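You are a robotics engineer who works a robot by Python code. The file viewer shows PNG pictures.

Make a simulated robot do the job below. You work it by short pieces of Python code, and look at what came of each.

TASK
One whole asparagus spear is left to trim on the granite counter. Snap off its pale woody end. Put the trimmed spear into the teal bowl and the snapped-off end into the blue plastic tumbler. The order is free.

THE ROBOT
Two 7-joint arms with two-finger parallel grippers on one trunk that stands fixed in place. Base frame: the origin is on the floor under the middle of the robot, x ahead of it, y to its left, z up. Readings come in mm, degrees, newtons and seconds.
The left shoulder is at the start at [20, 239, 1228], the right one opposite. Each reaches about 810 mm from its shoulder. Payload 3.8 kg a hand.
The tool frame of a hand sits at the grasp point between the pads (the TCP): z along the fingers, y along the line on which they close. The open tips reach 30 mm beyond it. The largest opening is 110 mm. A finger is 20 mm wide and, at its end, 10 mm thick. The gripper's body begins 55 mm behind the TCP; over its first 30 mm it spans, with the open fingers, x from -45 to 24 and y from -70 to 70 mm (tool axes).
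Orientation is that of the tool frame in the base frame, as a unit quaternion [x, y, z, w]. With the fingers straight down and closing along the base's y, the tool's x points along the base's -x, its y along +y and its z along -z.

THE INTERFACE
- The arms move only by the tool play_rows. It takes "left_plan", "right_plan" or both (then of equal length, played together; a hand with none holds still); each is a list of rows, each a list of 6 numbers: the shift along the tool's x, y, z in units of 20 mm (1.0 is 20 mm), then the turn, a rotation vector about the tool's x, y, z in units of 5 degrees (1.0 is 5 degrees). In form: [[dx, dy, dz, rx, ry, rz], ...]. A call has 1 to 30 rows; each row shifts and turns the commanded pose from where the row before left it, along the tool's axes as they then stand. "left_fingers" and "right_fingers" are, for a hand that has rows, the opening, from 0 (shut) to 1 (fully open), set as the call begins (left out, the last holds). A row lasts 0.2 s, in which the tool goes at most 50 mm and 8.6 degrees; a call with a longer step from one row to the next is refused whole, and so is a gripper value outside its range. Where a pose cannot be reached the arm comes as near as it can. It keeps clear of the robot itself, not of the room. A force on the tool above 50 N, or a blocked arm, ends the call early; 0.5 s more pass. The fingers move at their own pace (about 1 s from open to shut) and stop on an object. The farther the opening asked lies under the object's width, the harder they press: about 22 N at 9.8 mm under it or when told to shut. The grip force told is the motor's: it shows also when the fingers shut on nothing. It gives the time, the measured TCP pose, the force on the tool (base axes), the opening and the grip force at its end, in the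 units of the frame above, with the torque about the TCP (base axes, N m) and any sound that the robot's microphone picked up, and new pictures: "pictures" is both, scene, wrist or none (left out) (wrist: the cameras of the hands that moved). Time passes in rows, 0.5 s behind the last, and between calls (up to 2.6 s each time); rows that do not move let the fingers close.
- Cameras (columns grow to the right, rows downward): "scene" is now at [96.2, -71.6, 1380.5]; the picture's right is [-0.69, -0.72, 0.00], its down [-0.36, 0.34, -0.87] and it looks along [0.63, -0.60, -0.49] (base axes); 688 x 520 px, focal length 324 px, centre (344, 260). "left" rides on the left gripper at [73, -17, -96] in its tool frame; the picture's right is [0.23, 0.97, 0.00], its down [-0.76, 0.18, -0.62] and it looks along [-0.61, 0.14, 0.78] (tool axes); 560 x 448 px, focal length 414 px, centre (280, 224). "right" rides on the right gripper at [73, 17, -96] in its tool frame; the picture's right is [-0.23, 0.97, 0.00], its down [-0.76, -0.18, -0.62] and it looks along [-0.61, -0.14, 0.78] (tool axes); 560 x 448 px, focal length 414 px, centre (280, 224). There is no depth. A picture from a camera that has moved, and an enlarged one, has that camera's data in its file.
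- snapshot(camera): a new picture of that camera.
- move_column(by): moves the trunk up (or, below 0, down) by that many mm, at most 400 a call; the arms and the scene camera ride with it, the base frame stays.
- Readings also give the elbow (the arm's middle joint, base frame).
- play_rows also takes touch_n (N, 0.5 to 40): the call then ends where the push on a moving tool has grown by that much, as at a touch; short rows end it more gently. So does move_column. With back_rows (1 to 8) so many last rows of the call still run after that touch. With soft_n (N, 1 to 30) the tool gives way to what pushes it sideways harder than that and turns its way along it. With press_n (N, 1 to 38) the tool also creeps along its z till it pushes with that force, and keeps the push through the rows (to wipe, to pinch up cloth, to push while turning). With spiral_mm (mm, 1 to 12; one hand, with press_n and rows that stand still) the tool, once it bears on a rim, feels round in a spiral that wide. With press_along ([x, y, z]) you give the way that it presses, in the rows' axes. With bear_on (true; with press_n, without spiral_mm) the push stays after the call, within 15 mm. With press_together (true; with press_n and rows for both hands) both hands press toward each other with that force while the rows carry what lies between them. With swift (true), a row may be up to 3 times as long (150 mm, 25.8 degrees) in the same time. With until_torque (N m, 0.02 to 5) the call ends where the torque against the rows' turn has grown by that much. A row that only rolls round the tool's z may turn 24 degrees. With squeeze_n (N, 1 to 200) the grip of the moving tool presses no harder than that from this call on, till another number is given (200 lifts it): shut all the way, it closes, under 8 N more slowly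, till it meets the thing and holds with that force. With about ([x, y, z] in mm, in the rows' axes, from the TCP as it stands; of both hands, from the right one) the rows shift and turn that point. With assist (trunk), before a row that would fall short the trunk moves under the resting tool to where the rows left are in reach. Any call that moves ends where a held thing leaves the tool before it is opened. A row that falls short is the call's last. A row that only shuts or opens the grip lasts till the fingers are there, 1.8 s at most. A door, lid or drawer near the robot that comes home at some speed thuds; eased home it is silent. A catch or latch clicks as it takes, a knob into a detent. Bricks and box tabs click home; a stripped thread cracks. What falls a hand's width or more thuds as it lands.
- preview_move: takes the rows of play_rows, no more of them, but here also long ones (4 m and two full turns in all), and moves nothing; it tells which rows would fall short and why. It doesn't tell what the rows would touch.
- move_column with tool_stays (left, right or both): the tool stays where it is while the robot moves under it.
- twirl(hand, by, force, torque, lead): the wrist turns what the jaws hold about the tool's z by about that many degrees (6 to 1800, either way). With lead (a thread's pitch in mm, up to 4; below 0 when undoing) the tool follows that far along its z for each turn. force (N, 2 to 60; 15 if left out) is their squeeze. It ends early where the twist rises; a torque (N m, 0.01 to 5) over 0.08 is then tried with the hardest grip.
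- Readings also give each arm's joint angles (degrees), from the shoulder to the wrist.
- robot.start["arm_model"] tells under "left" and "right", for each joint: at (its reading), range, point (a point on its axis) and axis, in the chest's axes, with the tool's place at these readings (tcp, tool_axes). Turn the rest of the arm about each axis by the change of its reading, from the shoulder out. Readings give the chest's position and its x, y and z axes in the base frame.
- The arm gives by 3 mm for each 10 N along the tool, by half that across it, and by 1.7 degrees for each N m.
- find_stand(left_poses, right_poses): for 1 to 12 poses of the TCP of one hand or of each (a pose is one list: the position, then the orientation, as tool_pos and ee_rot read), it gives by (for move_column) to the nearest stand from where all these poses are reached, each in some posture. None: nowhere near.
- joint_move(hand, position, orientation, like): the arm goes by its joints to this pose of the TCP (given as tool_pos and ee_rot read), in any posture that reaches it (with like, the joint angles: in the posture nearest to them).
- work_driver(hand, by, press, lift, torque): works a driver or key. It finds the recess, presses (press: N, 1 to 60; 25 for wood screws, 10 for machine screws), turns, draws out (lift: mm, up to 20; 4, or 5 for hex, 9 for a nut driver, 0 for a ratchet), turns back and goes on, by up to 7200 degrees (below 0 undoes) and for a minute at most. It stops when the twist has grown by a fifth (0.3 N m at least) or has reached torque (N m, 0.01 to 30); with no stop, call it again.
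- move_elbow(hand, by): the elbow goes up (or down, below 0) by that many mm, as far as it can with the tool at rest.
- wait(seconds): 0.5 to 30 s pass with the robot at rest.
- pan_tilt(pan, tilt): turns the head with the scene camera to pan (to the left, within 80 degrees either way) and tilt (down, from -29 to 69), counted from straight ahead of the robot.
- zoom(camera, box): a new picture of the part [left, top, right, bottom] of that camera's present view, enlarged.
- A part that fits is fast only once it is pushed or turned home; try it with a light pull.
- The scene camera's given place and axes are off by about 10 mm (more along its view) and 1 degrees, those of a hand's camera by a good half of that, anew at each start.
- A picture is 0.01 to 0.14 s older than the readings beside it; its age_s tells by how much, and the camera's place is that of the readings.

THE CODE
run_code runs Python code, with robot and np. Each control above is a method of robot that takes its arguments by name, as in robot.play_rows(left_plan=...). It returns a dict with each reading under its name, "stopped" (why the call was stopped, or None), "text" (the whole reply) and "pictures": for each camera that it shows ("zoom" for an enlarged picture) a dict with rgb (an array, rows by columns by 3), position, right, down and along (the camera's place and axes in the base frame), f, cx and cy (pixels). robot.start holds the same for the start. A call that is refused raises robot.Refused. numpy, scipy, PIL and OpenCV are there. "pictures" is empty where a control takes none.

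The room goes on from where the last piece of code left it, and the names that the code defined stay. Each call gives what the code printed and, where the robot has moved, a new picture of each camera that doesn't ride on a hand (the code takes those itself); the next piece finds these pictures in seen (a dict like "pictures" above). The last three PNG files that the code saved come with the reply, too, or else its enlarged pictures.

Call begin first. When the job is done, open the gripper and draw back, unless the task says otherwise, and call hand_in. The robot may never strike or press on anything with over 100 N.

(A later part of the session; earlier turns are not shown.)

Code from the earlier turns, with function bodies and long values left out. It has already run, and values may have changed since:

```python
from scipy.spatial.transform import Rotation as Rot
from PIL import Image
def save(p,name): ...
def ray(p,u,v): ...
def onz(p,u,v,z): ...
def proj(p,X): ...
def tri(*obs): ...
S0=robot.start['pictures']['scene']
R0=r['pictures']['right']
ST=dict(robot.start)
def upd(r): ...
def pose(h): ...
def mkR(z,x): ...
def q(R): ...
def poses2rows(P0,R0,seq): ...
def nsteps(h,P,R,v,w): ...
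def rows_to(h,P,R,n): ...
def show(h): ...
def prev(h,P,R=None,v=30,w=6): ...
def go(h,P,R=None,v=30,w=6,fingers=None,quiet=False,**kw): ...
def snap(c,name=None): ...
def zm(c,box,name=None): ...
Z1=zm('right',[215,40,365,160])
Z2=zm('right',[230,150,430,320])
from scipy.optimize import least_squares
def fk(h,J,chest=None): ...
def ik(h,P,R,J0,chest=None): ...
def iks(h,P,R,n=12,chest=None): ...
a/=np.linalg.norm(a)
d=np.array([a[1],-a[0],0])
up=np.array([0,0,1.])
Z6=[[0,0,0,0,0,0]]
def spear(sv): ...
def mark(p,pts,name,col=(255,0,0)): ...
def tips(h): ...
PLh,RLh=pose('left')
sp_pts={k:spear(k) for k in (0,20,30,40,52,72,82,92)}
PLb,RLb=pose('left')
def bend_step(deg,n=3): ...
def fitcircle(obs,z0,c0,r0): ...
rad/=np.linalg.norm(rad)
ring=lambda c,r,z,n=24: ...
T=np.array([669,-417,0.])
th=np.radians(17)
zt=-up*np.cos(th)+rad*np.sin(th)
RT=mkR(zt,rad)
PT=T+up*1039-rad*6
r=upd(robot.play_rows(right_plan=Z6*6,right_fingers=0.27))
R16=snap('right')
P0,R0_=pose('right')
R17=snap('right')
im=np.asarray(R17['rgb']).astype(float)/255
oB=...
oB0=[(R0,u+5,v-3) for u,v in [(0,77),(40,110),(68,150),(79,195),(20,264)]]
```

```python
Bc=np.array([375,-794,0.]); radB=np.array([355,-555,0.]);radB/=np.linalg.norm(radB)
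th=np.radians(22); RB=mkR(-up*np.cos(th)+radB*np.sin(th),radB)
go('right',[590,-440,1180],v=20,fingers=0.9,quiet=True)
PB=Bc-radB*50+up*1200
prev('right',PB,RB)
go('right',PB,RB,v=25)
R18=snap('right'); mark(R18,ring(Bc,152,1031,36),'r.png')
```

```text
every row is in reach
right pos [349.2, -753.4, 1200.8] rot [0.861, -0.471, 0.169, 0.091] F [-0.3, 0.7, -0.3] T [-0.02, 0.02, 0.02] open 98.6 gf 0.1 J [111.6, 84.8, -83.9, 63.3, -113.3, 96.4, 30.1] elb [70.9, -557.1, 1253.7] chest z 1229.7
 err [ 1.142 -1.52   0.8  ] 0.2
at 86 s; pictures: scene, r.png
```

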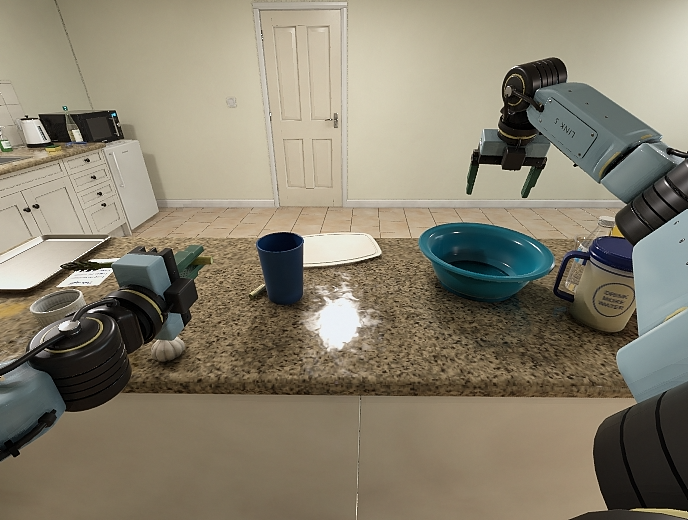

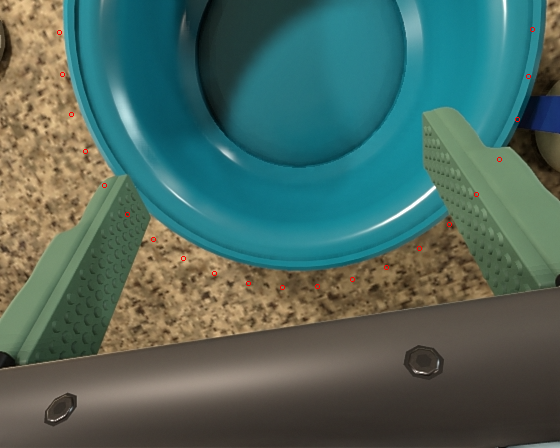

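```python
oB2=[(R18,u+5,v-5) for u,v in [(64,10),(70,70),(90,135),(115,175),(165,228),(230,260),(305,271),(380,257),(440,222),(520,125),(542,60),(546,10)]]
print(fitcircle(oB+oB0+oB2,1020,[375,-794],150))
fl=[(R18,u+5,v-5) for u,v in [(197,60),(205,10),(215,115),(255,155),(302,167),(360,148),(398,100),(407,50),(400,8)]]
for z in (925,930,935):
    X=np.array([onz(p,u,v,z) for p,u,v in fl]); s_=least_squares(lambda x:np.linalg.norm(X[:,:2]-x[:2],axis=1)-x[2],[375,-794,80]); print(z,s_.x,s_.fun.round(1))
print('tip now',tri((seen['scene'],61,265),(seen['scene'],61,265.1)) if False else '')
```

```text
(array([ 376.759, -811.735, 1021.904,  157.266]), array([ 4.8,  5. ,  8.3,  0.5, -4. , -9. , -9.4, -0.3,  4.2, -2.8,  7.6,
        8.9,  6.4,  0.3, -2.5, -4.2, -5.1, -4.2, -5. , -3.3, -3.7, -2.3,
        0.2,  0.6,  3.2,  3.5,  2.3]))
925 [ 372.892 -816.956   92.228] [ 0.4  1.1 -1.7 -0.4  0.5  1.1  0.4 -1.  -0.4]
930 [ 372.598 -816.594   91.049] [ 0.4  1.1 -1.7 -0.4  0.5  1.   0.4 -0.9 -0.4]
935 [ 372.305 -816.231   89.871] [ 0.4  1.1 -1.6 -0.4  0.5  1.   0.4 -0.9 -0.4]
tip now
at 86 s; pictures: none, as the robot has not moved
```

```python
Bc=np.array([373,-815,0.])
Q=Rot.from_rotvec(d*np.radians(135)).as_matrix()
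RL2=Q@RLb; PL2=np.array([565,-235,1130.])
print(ik('left',PL2,RL2,np.array([77,-5,-86,65,-18,-20,-130.])))
prev('left',PL2,RL2,v=10,w=5)
go('left',PL2,RL2,v=10,w=5)
L6=snap('left','l.png')
ZS2=zm('scene',[170,120,370,270],'s.png')
```

```text
(array([  79.092,   -8.876,  -90.161,   70.559,   -2.719,  -44.962,
       -139.529]), np.float64(0.006980747277061246))
every row is in reach
left pos [564.2, -236.0, 1130.2] rot [0.574, -0.482, 0.659, -0.061] F [-1.1, 0.4, -1.2] T [0.02, -0.01, 0.01] open 11.3 gf 22.2 J [100.1, -14.1, -118.3, 70.8, 5.2, -44.7, -106.9] elb [323.0, 137.1, 1267.2] chest z 1229.8
 err [-0.8 -1.   0.2] 0.1
at 92 s; pictures: scene, l.png, s.png
```

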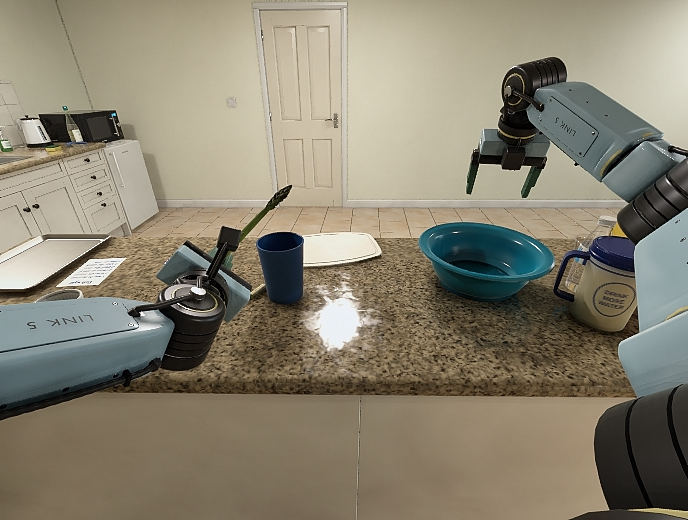

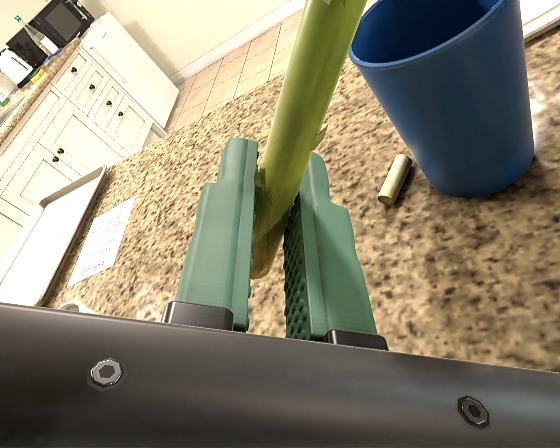

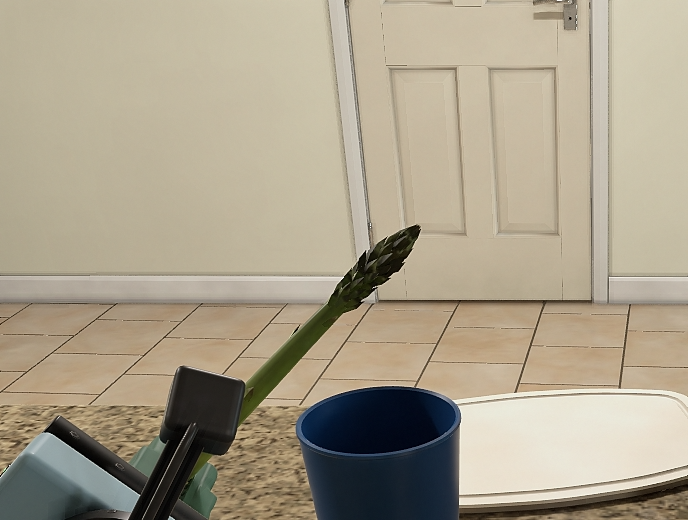

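```python
orig=np.array([onz(Z1,228.5,71,928),onz(Z1,271,340,928),onz(Z1,288,440,928),onz(Z2,202,130,928),onz(Z2,232,240,928),onz(Z2,257,335,928),onz(Z2,281,430,928)])
e1=(orig[1]-orig[0]);e1/=np.linalg.norm(e1); e2=np.cross(up,e1)
sp_=(orig-orig[0])@e1; pp_=(orig-orig[0])@e2; print(sp_,pp_)
cf=np.polyfit(sp_,pp_,3)
def spearL(sv):
    X=sp_pts[82]+d*1.5+a*(sv-82)-d*(np.polyval(cf,sv)-np.polyval(cf,82)); X[2]=PLh[2]
    P,R=pose('left'); return P+R@(RLh.T@(X-PLh))
SG=148
Gs=spearL(SG); tdir=spearL(SG+10)-spearL(SG-10); tdir/=np.linalg.norm(tdir)
nrm=pose('left')[1][:,1]; nrm=nrm-tdir*(nrm@tdir); nrm/=np.linalg.norm(nrm)
if nrm[2]<0: nrm=-nrm
ph=np.radians(25)
zH=-(nrm*np.cos(ph)+tdir*np.sin(ph)); RH=mkR(zH,-tdir)
PHo=Gs-zH*18
print(Gs,tdir,nrm,zH,PHo)
print(ik('right',PHo,RH,np.array([100,55,-90,80,-80,80,-20.])))
PS=PHo-zH*90
prev('right',PS,RH)
```

```text
[  0.     51.818  74.368 113.811 160.508 207.506 262.31 ] [ 0.    -0.     0.243  1.671  6.033 10.1   14.458]
[ 537.035 -273.646 1176.365] [-0.527 -0.476  0.704] [0.471 0.526 0.708] [-0.204 -0.276 -0.939] [ 540.712 -268.681 1193.272]
(array([ 112.849,   22.477, -109.851,   54.613,  -75.558,  112.   ,
        -17.316]), np.float64(0.017276683667851667))
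right hand would fall short: row 19 (row 19: joint 3, 6 at its end (1 is at the shoulder); short by 8.0 mm and 1.0 degrees; the last pose is in reach with the trunk moved by 50.0 mm; with assist the robot looks for a place from which the rows are in reach)
at 92 s; pictures: scene
```

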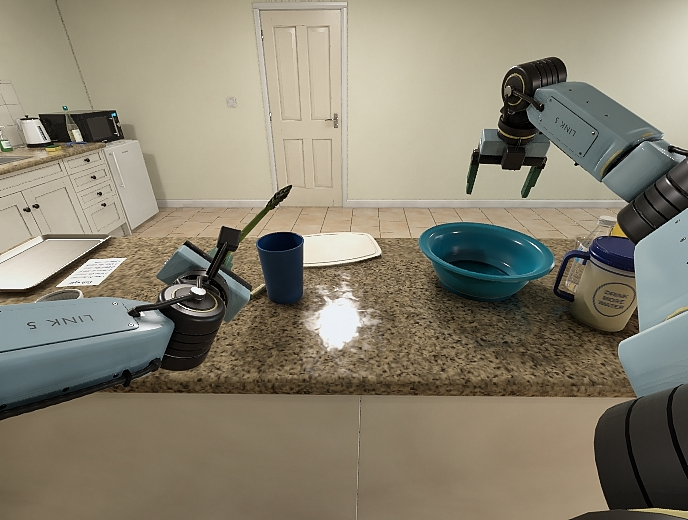

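```python
Q=Rot.from_rotvec(d*np.radians(173)).as_matrix()
RL2=Q@RLb; PL2=np.array([575,-225,1130.])
prev('left',PL2,RL2,v=10,w=5)
go('left',PL2,RL2,v=10,w=5)
def handover():
    Gs=spearL(SG); tdir=spearL(SG+10)-spearL(SG-10); tdir/=np.linalg.norm(tdir)
    nrm=pose('left')[1][:,1]; nrm=nrm-tdir*(nrm@tdir); nrm/=np.linalg.norm(nrm)
    if nrm[2]<0: nrm=-nrm
    zH=-(nrm*np.cos(ph)+tdir*np.sin(ph)); RH=mkR(zH,-tdir)
    return Gs,tdir,nrm,zH,RH,Gs-zH*18
Gs,tdir,nrm,zH,RH,PHo=handover()
print(Gs,tdir,nrm,zH,PHo)
print(ik('right',PHo,RH,np.array([100,55,-90,80,-80,80,-20.])))
PS=PHo-zH*90
prev('right',PS,RH)
```

```text
every row is in reach
left pos [573.7, -224.4, 1129.0] rot [0.385, -0.605, 0.629, -0.301] F [-0.7, 0.5, -0.2] T [0.0, -0.03, 0.03] open 11.3 gf 21.8 J [97.9, -14.1, -119.5, 69.6, -1.9, -49.8, -139.8] elb [325.5, 136.8, 1255.3] chest z 1229.5
 err [-1.3  0.6 -1. ] 0.1
[ 534.061 -275.912 1136.853] [-0.717 -0.687  0.12 ] [0.085 0.085 0.993] [ 0.226  0.213 -0.95 ] [ 529.987 -279.753 1153.96 ]
(array([102.803,  51.764, -90.199,  88.512, -80.405,  82.001,  -6.36 ]), np.float64(0.0031220998303135524))
every row is in reach
at 94 s; pictures: scene
```

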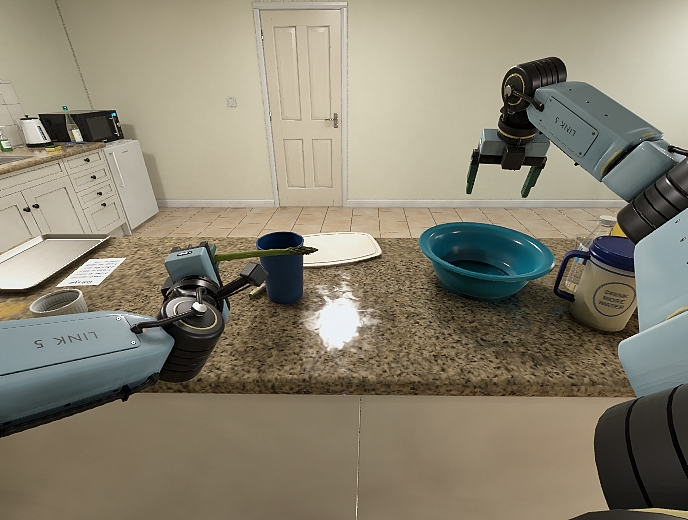

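```python
go('right',[430,-500,1260],RH,v=25,fingers=0.36,quiet=True)
go('right',PS,RH,v=20)
go('right',PHo-zH*45,RH,v=10)
show('left')
cl_=[spearL(k) for k in (52,72,92,120,148,175,207,262)]
R19=snap('right'); mark(R19,cl_+tips('right'),'r.png')
ZS=zm('scene',[160,160,340,296]); mark(ZS,cl_+tips('right'),'s.png')
```

```text
right pos [508.6, -298.7, 1240.7] rot [0.917, 0.366, 0.147, -0.056] F [0.0, 0.3, 0.1] T [-0.01, -0.01, 0.03] open 39.4 gf 0.1 J [111.8, 52.3, -87.6, 85.4, -75.5, 92.5, -7.5] elb [223.6, -474.2, 1314.8] chest z 1228.8
 err [-1.017  0.259  1.205] 0.3
right pos [520.5, -290.2, 1196.5] rot [0.916, 0.37, 0.146, -0.057] F [-0.4, -0.1, -0.4] T [0.0, 0.01, 0.01] open 39.4 gf 0.0 J [107.0, 52.5, -88.6, 87.3, -77.9, 87.3, -7.6] elb [228.2, -477.9, 1293.7] chest z 1228.8
 err [ 0.698 -0.844 -0.227] 0.2
left pos [573.9, -224.4, 1128.9] rot [0.385, -0.604, 0.629, -0.301] F [-0.1, 0.5, -0.3] T [0.03, -0.03, 0.0] open 11.3 gf 22.0 J [97.9, -14.1, -119.4, 69.6, -1.8, -49.8, -139.8] elb [326.3, 136.9, 1255.1] chest z 1228.8
at 102 s; pictures: scene, r.png, s.png
```

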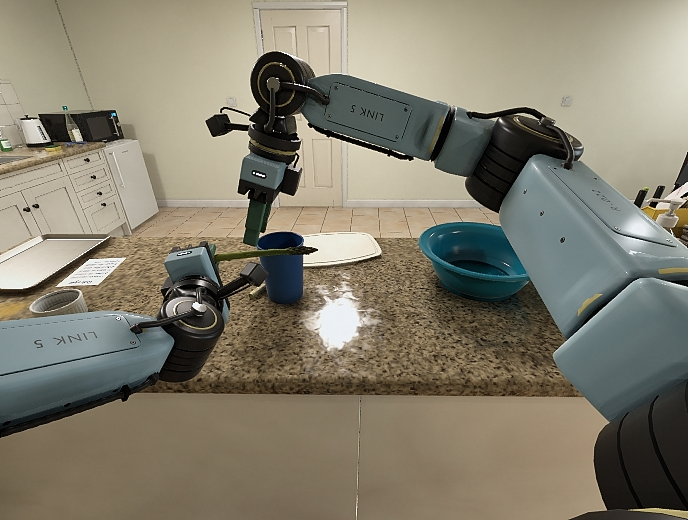

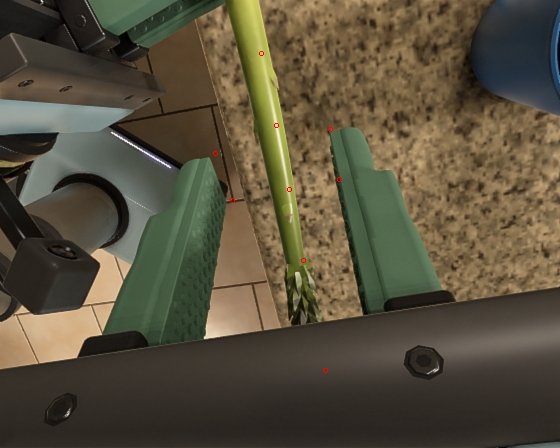

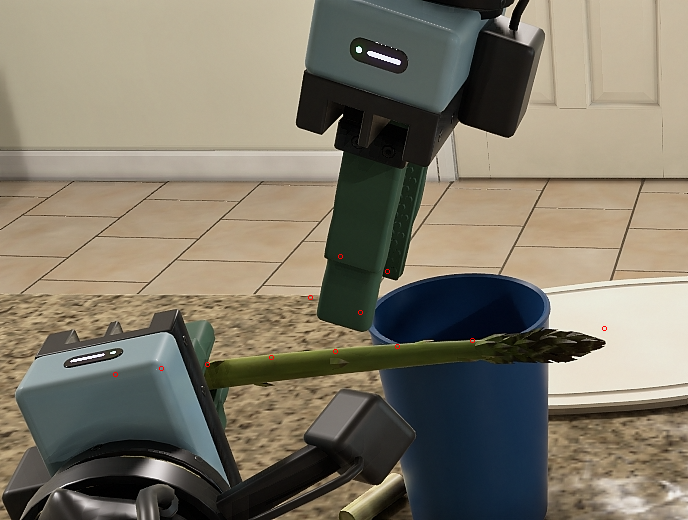

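```python
go('right',PHo,RH,v=6,touch_n=3)
R20=snap('right'); mark(R20,cl_+tips('right'),'r0.png')
upd(robot.play_rows(left_plan=Z6*3,left_fingers=0.0,squeeze_n=9)); show('left')
r=upd(robot.play_rows(right_plan=Z6*12,right_fingers=0.0,squeeze_n=8)); show('right'); show('left')
R21=snap('right','r.png')
ZS=zm('scene',[160,160,340,296],'s.png')
```

```text
right pos [531.3, -279.5, 1152.2] rot [0.916, 0.37, 0.146, -0.057] F [0.0, 0.1, -0.2] T [0.01, 0.01, 0.0] open 39.4 gf 0.1 J [102.5, 51.8, -89.7, 88.5, -80.6, 82.2, -6.6] elb [236.9, -470.3, 1275.4] chest z 1228.8
 err [ 1.313  0.253 -1.76 ] 0.2
left pos [573.7, -224.3, 1129.0] rot [0.385, -0.605, 0.629, -0.301] F [0.4, -0.5, -0.2] T [0.02, -0.01, -0.01] open 11.5 gf 9.8 J [97.9, -14.1, -119.4, 69.6, -1.8, -49.8, -139.8] elb [326.3, 136.9, 1255.1] chest z 1228.8
right pos [531.3, -279.6, 1152.5] rot [0.916, 0.369, 0.147, -0.058] F [-0.3, -0.4, 1.1] T [-0.04, 0.02, 0.04] open 10.2 gf 10.2 J [102.5, 51.8, -89.6, 88.4, -80.4, 82.3, -6.7] elb [236.9, -470.3, 1275.4] chest z 1228.8
left pos [573.8, -224.4, 1129.1] rot [0.385, -0.604, 0.629, -0.301] F [-0.3, 0.2, 0.5] T [-0.03, -0.01, -0.02] open 11.6 gf 9.7 J [97.9, -14.1, -119.4, 69.6, -1.9, -49.7, -139.8] elb [326.3, 136.9, 1255.1] chest z 1228.8
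at 109 s; pictures: scene, r0.png, r.png, s.png
```

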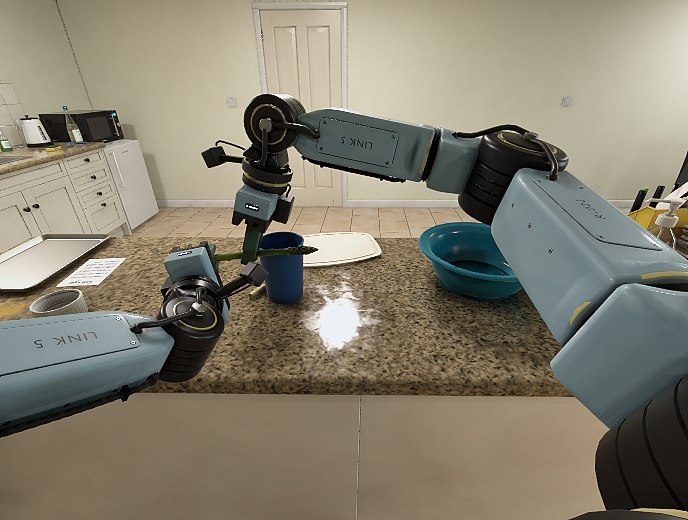

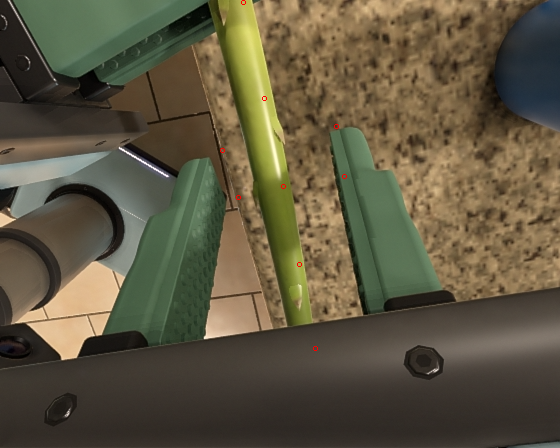

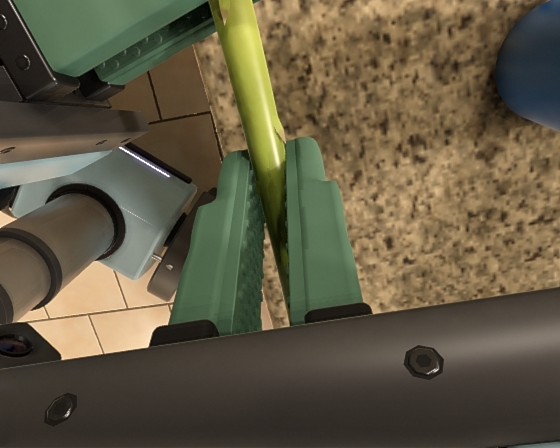

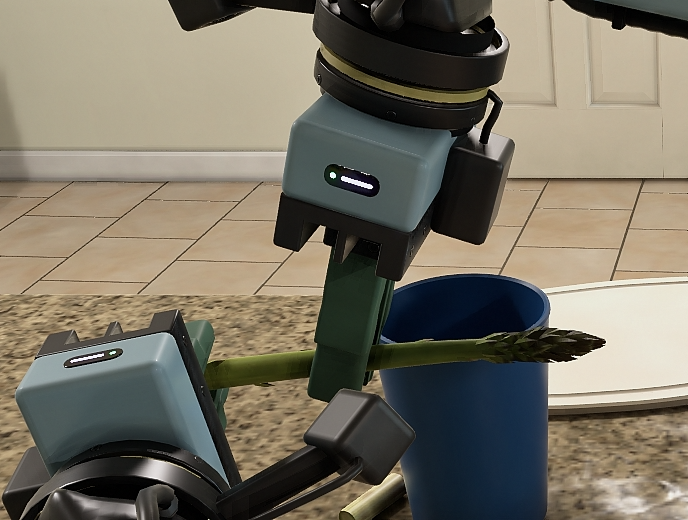

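```python
Pr,Rr=pose('right'); cl_t=[Rr.T@(X-Pr) for X in cl_]; print(np.array(cl_t))
upd(robot.play_rows(left_plan=Z6*6,left_fingers=0.38))
P0,R0_=pose('left')
go('left',P0-R0_[:,2]*60,R0_,v=8,touch_n=4)
go('left',P0-R0_[:,2]*190+up*20,R0_,v=25)
show('right')
R22=snap('right','r.png')
ZS=zm('scene',[160,160,340,296],'s.png')
```

```text
[[  86.602   -3.036   57.156]
 [  68.512   -1.984   48.676]
 [  50.395   -1.269   40.188]
 [  24.996   -0.732   28.293]
 [  -0.434   -0.603   16.388]
 [ -24.974   -0.728    4.901]
 [ -54.069   -1.009   -8.716]
 [-104.056   -1.218  -32.113]]
left pos [524.4, -193.1, 1129.9] rot [0.386, -0.604, 0.629, -0.301] F [-0.3, 0.4, 0.4] T [0.0, -0.01, -0.01] open 41.9 gf 0.1 J [101.4, -7.8, -119.0, 88.5, -1.8, -61.5, -140.0] elb [333.6, 169.4, 1277.9] chest z 1228.8
 err [ 1.513 -0.406 -0.709] 0.1
left pos [412.5, -123.6, 1158.5] rot [0.386, -0.604, 0.629, -0.301] F [0.7, -0.2, 0.6] T [0.02, 0.03, 0.0] open 41.9 gf 0.1 J [108.3, 1.4, -116.9, 121.4, 0.9, -83.1, -141.4] elb [334.7, 219.3, 1319.8] chest z 1228.8
 err [-0.076  0.396  4.405] 0.1
right pos [531.5, -279.7, 1152.4] rot [0.916, 0.369, 0.147, -0.058] F [-0.6, -0.9, 0.3] T [-0.03, 0.01, 0.02] open 10.2 gf 10.1 J [102.5, 51.8, -89.6, 88.4, -80.5, 82.3, -6.6] elb [236.9, -470.3, 1275.4] chest z 1228.8
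at 116 s; pictures: scene, r.png, s.png
```

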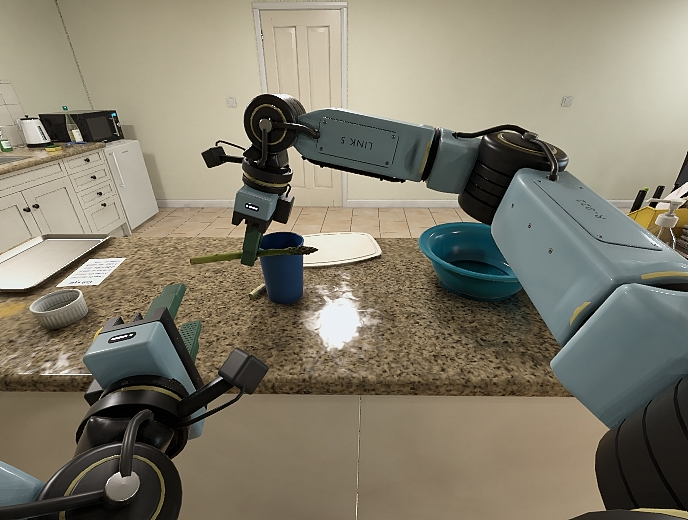

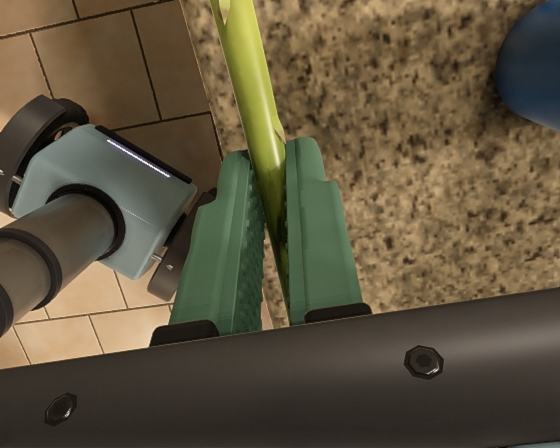

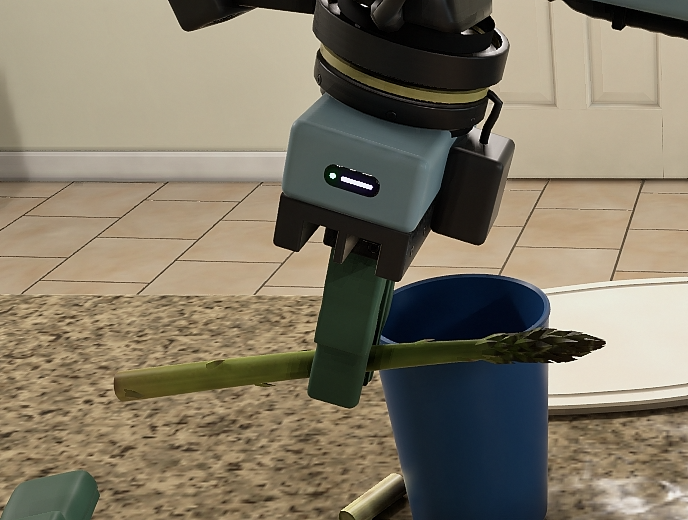

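```python
th=np.radians(25); RB=mkR(-up*np.cos(th)+radB*np.sin(th),radB)
mid=(cl_t[0]+cl_t[-1])/2
def PBz(z): return Bc+up*z-RB@mid
print(PBz(965),ik('right',PBz(965),RB,np.array([90,70,-85,45,-110,70,30.])))
prev('right',PBz(1130),RB,v=20,w=4)
go('right',PBz(1130),RB,v=20,w=4)
go('right',PBz(1050),RB,v=12)
def clR(): 
    P,R=pose('right'); return [P+R@x for x in cl_t]
R23=snap('right'); mark(R23,ring(Bc,91,930,36)+clR(),'r.png')
ZS=zm('scene',[400,160,600,312]); mark(ZS,ring(Bc,91,930,36)+ring(Bc,153,1020,36)+clR(),'s.png')
prev('right',PBz(965),RB)
```

```text
[ 372.619 -818.351  980.036] (array([ 73.689,  76.968, -86.028,  39.366, -92.575,  56.216,  22.704]), np.float64(0.006821975806041442))
every row is in reach
right pos [371.8, -818.2, 1146.5] rot [0.856, -0.47, 0.187, 0.104] F [0.5, 0.2, -0.2] T [-0.02, 0.0, -0.01] open 10.2 gf 9.8 J [100.8, 76.9, -82.7, 39.3, -110.3, 79.7, 18.5] elb [118.4, -543.7, 1256.7] chest z 1234.9
 err [-0.819  0.151  1.464] 0.4
right pos [372.6, -817.7, 1064.9] rot [0.857, -0.466, 0.192, 0.105] F [-0.2, -0.5, 0.6] T [0.01, 0.03, -0.04] open 10.2 gf 10.3 J [85.0, 80.0, -81.4, 44.2, -102.8, 68.5, 22.8] elb [108.3, -547.6, 1227.1] chest z 1231.2
 err [-0.019  0.651 -0.136] 0.4
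every row is in reach
at 124 s; pictures: scene, r.png, s.png
```

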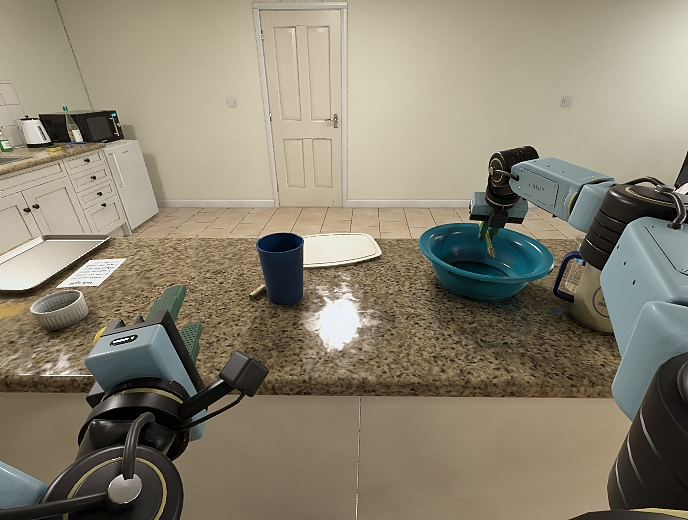

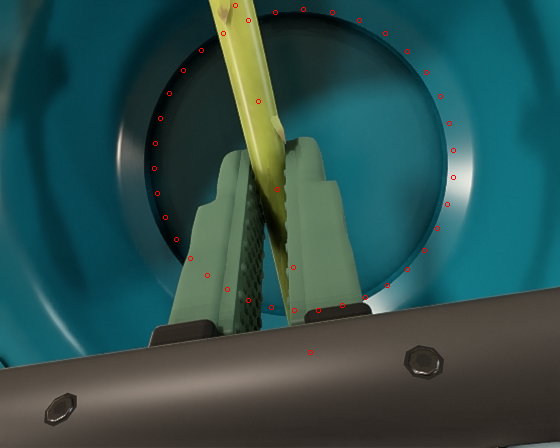

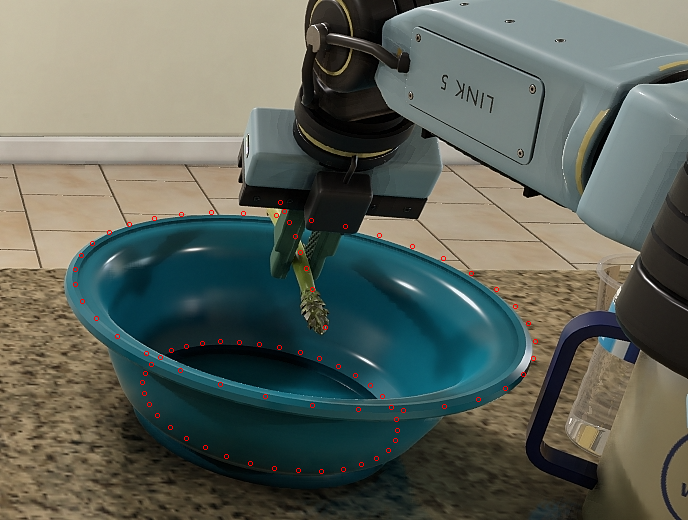

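```python
go('right',PBz(985),RB,v=8,touch_n=3)
for z in (968,958):
    r=go('right',PBz(z),RB,v=2.5,touch_n=1.5)
    r2=upd(robot.wait(seconds=0.6)); print(z,r2.get('right_mean force'),ST['right_tool_pos'])
    if r['stopped']: break
R24=snap('right'); mark(R24,ring(Bc,91,930,36)+clR(),'r.png')
ZS=zm('scene',[400,160,600,312],'s.png')
```

```text
right pos [372.4, -818.1, 999.4] rot [0.855, -0.471, 0.192, 0.101] F [0.3, 0.8, 0.0] T [-0.02, -0.01, -0.05] open 10.2 gf 10.1 J [74.6, 78.4, -83.2, 41.4, -95.2, 58.7, 23.5] elb [110.9, -548.4, 1210.7] chest z 1231.2
 err [-0.219  0.251 -0.636] 0.5
right pos [372.7, -818.3, 983.2] rot [0.857, -0.468, 0.188, 0.106] F [0.0, -0.7, 0.2] T [0.0, 0.02, 0.03] open 10.2 gf 10.7 J [72.6, 76.9, -83.6, 39.5, -94.2, 57.1, 23.1] elb [117.7, -546.6, 1203.7] chest z 1231.2
 err [0.081 0.051 0.164] 0.3
968 [-0.1, -0.12, -0.11] [372.6, -818.2, 983.2]
STOPPED stopped in row 5 (right hand): the force on the tool changed by as much as was asked; the commanded pose now lies on the row's line, as far along as the tool got
right pos [372.7, -819.4, 976.0] rot [0.856, -0.47, 0.189, 0.102] F [0.0, 0.5, -0.1] T [-0.02, 0.04, 0.01] open 10.2 gf 10.0 J [71.2, 76.5, -83.5, 38.6, -92.8, 56.0, 22.5] elb [119.9, -544.6, 1201.8] chest z 1231.2
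 err [ 0.081 -1.049  2.964] 0.3
958 [-0.09, -0.37, 0.15] [372.9, -819.4, 976.1]
at 131 s; pictures: scene, r.png, s.png
```

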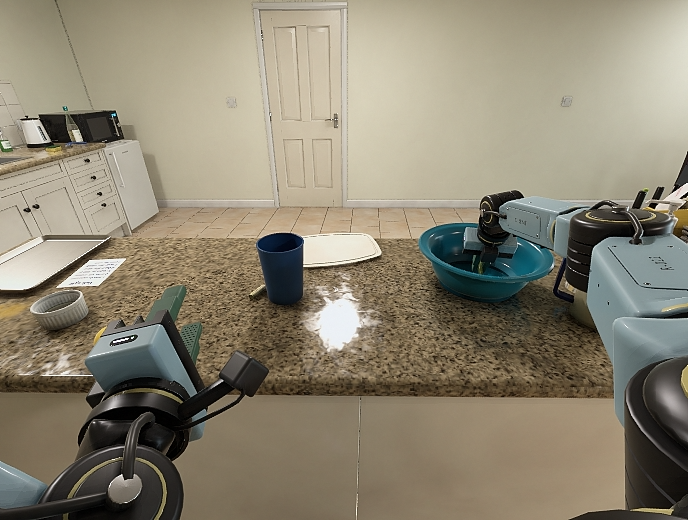

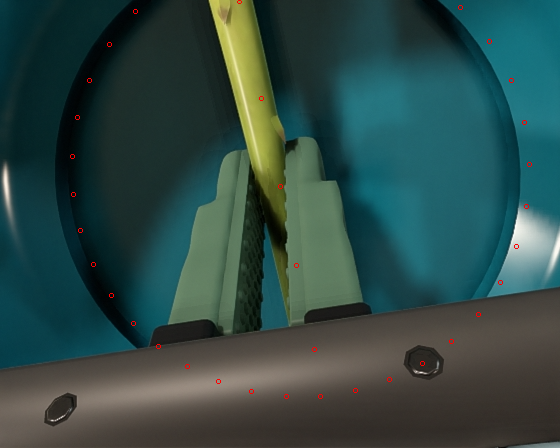

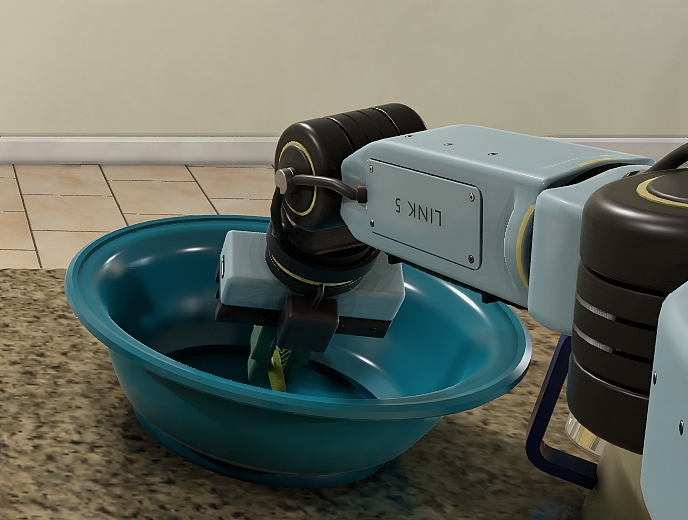

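```python
r=upd(robot.play_rows(right_plan=Z6*8,right_fingers=0.35)); show('right'); print(r['stopped'],[l for l in r['text'].split('\n') if 'sound' in l.lower() or 'heard' in l.lower()])
R25=snap('right','r0.png')
P0,R0_=pose('right')
go('right',P0+up*70,R0_,v=10)
th=np.radians(30); RB2=mkR(-up*np.cos(th)+radB*np.sin(th),radB)
go('right',Bc+up*1170+radB*10,RB2,v=20,fingers=0.9)
R26=snap('right','r.png')
ZS=zm('scene',[400,160,600,312],'s.png')
```

```text
right pos [372.9, -819.4, 976.1] rot [0.856, -0.47, 0.189, 0.102] F [-0.6, -0.7, 0.4] T [0.0, -0.03, 0.02] open 39.0 gf 0.0 J [71.2, 76.4, -83.4, 38.6, -92.8, 56.0, 22.4] elb [118.9, -546.8, 1201.6] chest z 1231.2
None []
right pos [373.2, -819.0, 1044.5] rot [0.856, -0.47, 0.189, 0.102] F [0.5, 1.0, 0.7] T [0.02, 0.0, 0.0] open 39.0 gf 0.1 J [81.1, 79.1, -80.3, 42.5, -101.1, 66.3, 22.7] elb [106.9, -551.3, 1220.8] chest z 1231.2
 err [ 0.3  0.4 -1.6] 0.0
right pos [378.2, -822.0, 1172.7] rot [0.848, -0.464, 0.226, 0.123] F [0.0, 0.1, 0.3] T [-0.01, 0.02, -0.02] open 99.1 gf 0.1 J [98.4, 77.1, -73.3, 42.2, -117.7, 79.8, 19.3] elb [116.9, -549.8, 1256.6] chest z 1231.2
 err [-0.188  1.424  2.7  ] 0.2
at 137 s; pictures: scene, r0.png, r.png, s.png
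```

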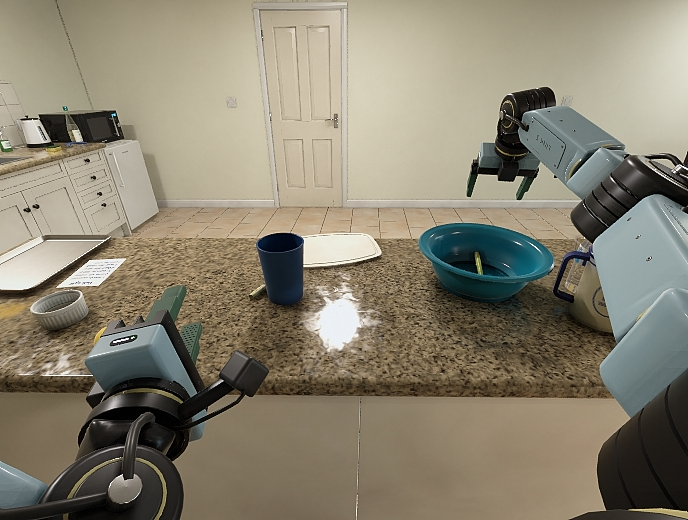

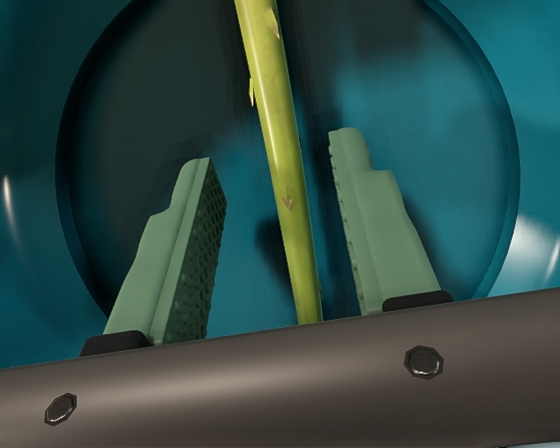

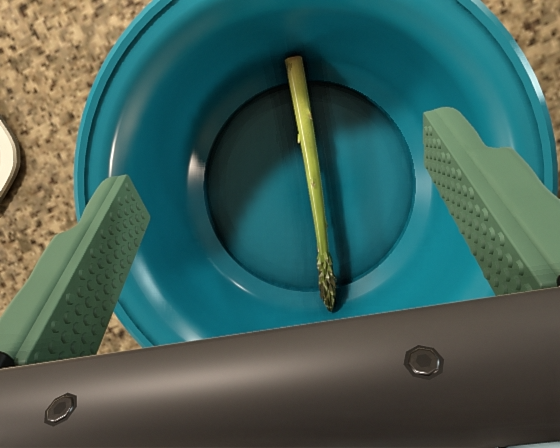

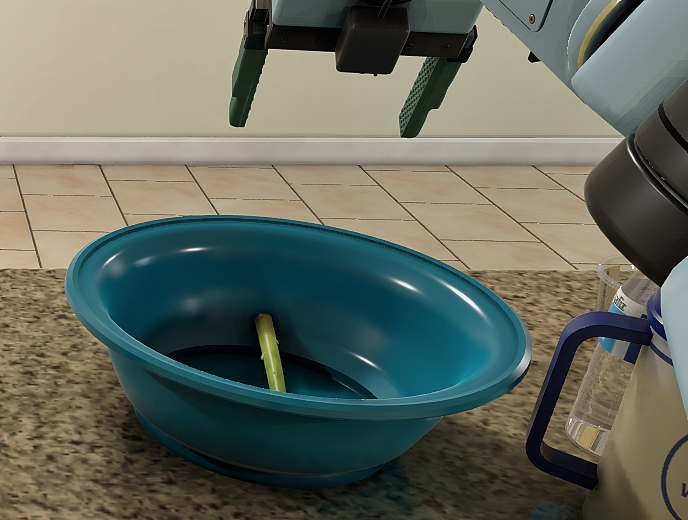

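```python
zm('right',[180,40,440,320],'r.png')
go('right',[340,-560,1260],RB2,v=25,fingers=1.0)
P0,R0_=pose('left')
go('left',P0+np.array([-30,130,60]),R0_,v=20,fingers=1.0)
upd(robot.wait(seconds=2))
S1=snap('scene')
A=np.asarray(S0['rgb']);Bn=np.asarray(S1['rgb'])
Image.fromarray(np.vstack([A[180:400],Bn[180:400]]).astype(np.uint8)).resize((1376,880)).save('cmp.png')
print(S1['position'],S0['position'])
```

```text
right pos [340.1, -562.7, 1258.9] rot [0.846, -0.464, 0.23, 0.127] F [0.3, 0.8, 0.0] T [0.02, 0.02, 0.01] open 109.8 gf 0.2 J [99.2, 87.6, -62.9, 108.6, -110.0, 115.7, 65.7] elb [54.6, -561.4, 1252.7] chest z 1231.2
 err [ 0.1 -2.7 -1.1] 0.5
left pos [386.2, -4.5, 1213.1] rot [0.384, -0.606, 0.628, -0.3] F [-0.2, 0.4, -0.4] T [-0.01, -0.02, -0.03] open 110.1 gf 0.1 J [119.3, 24.1, -119.3, 143.8, 0.2, -80.2, -142.3] elb [292.2, 347.1, 1368.2] chest z 1231.2
 err [  3.5 -10.8  -5. ] 0.3
[  96.2  -71.6 1383.3] [  96.2  -71.6 1380.5]
at 144 s; pictures: scene, r.png, cmp.png
```

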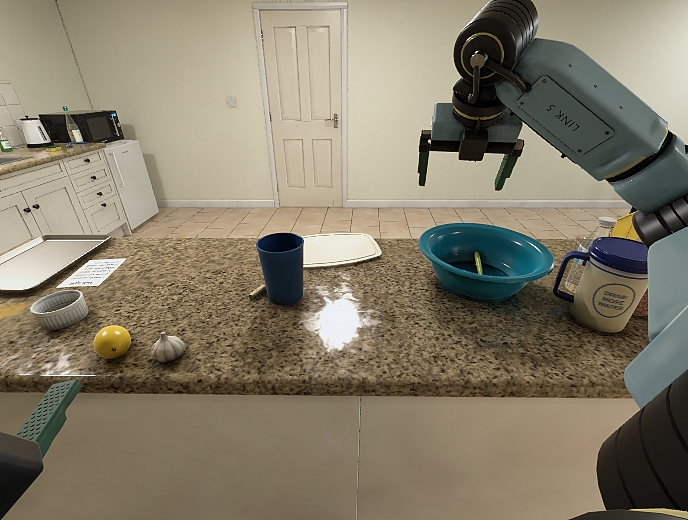

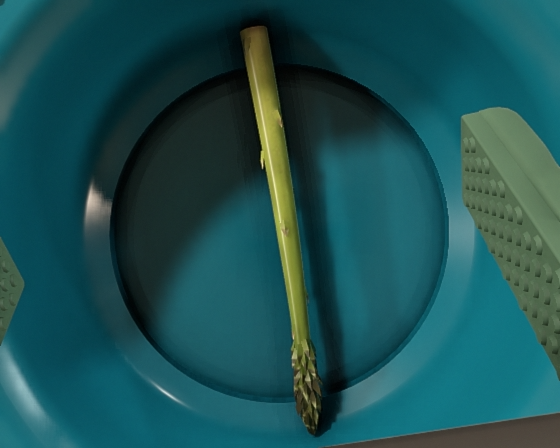

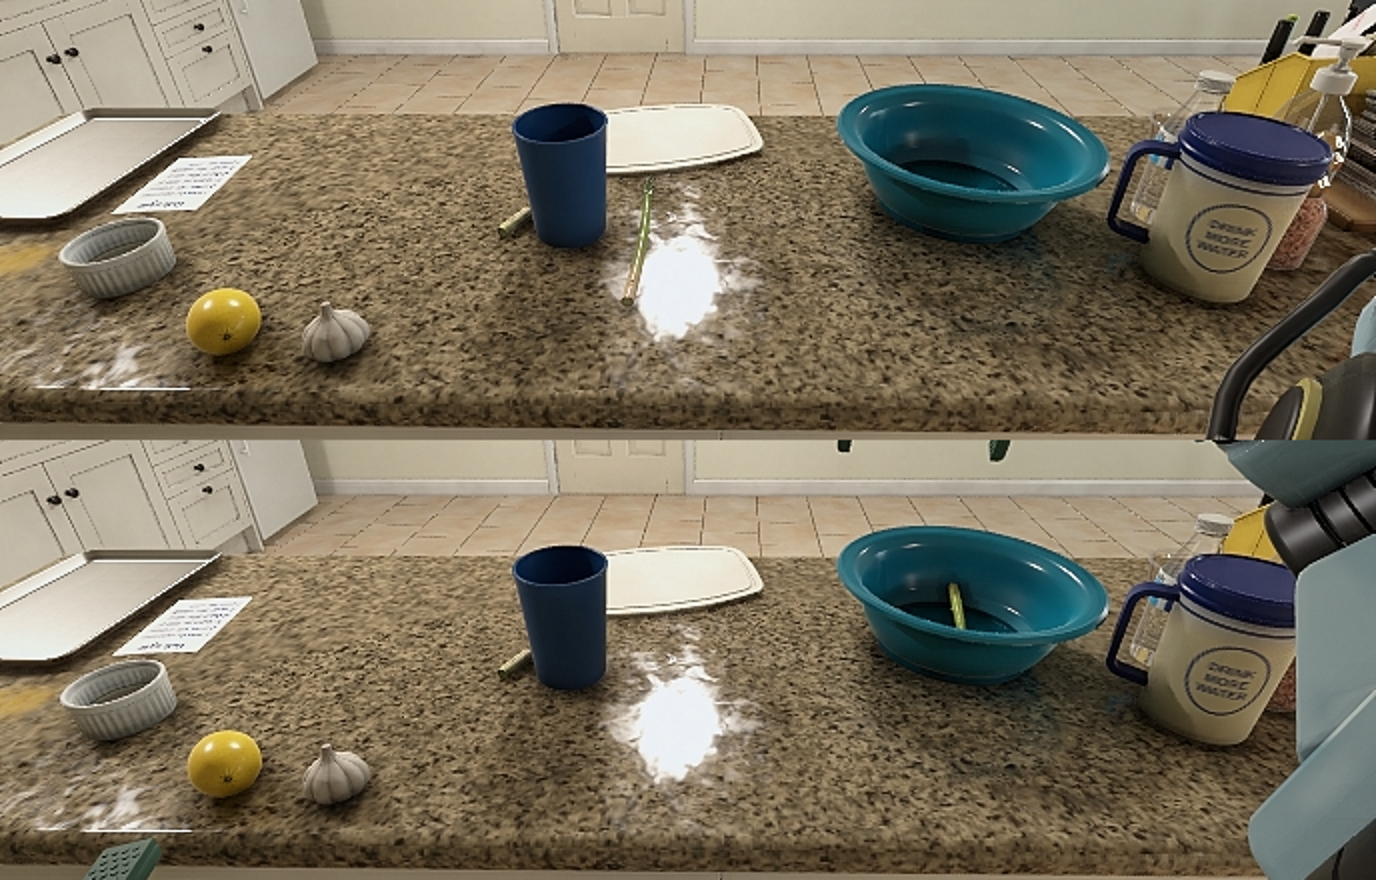

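Request:
hand_in()

```text
Handed in.
```

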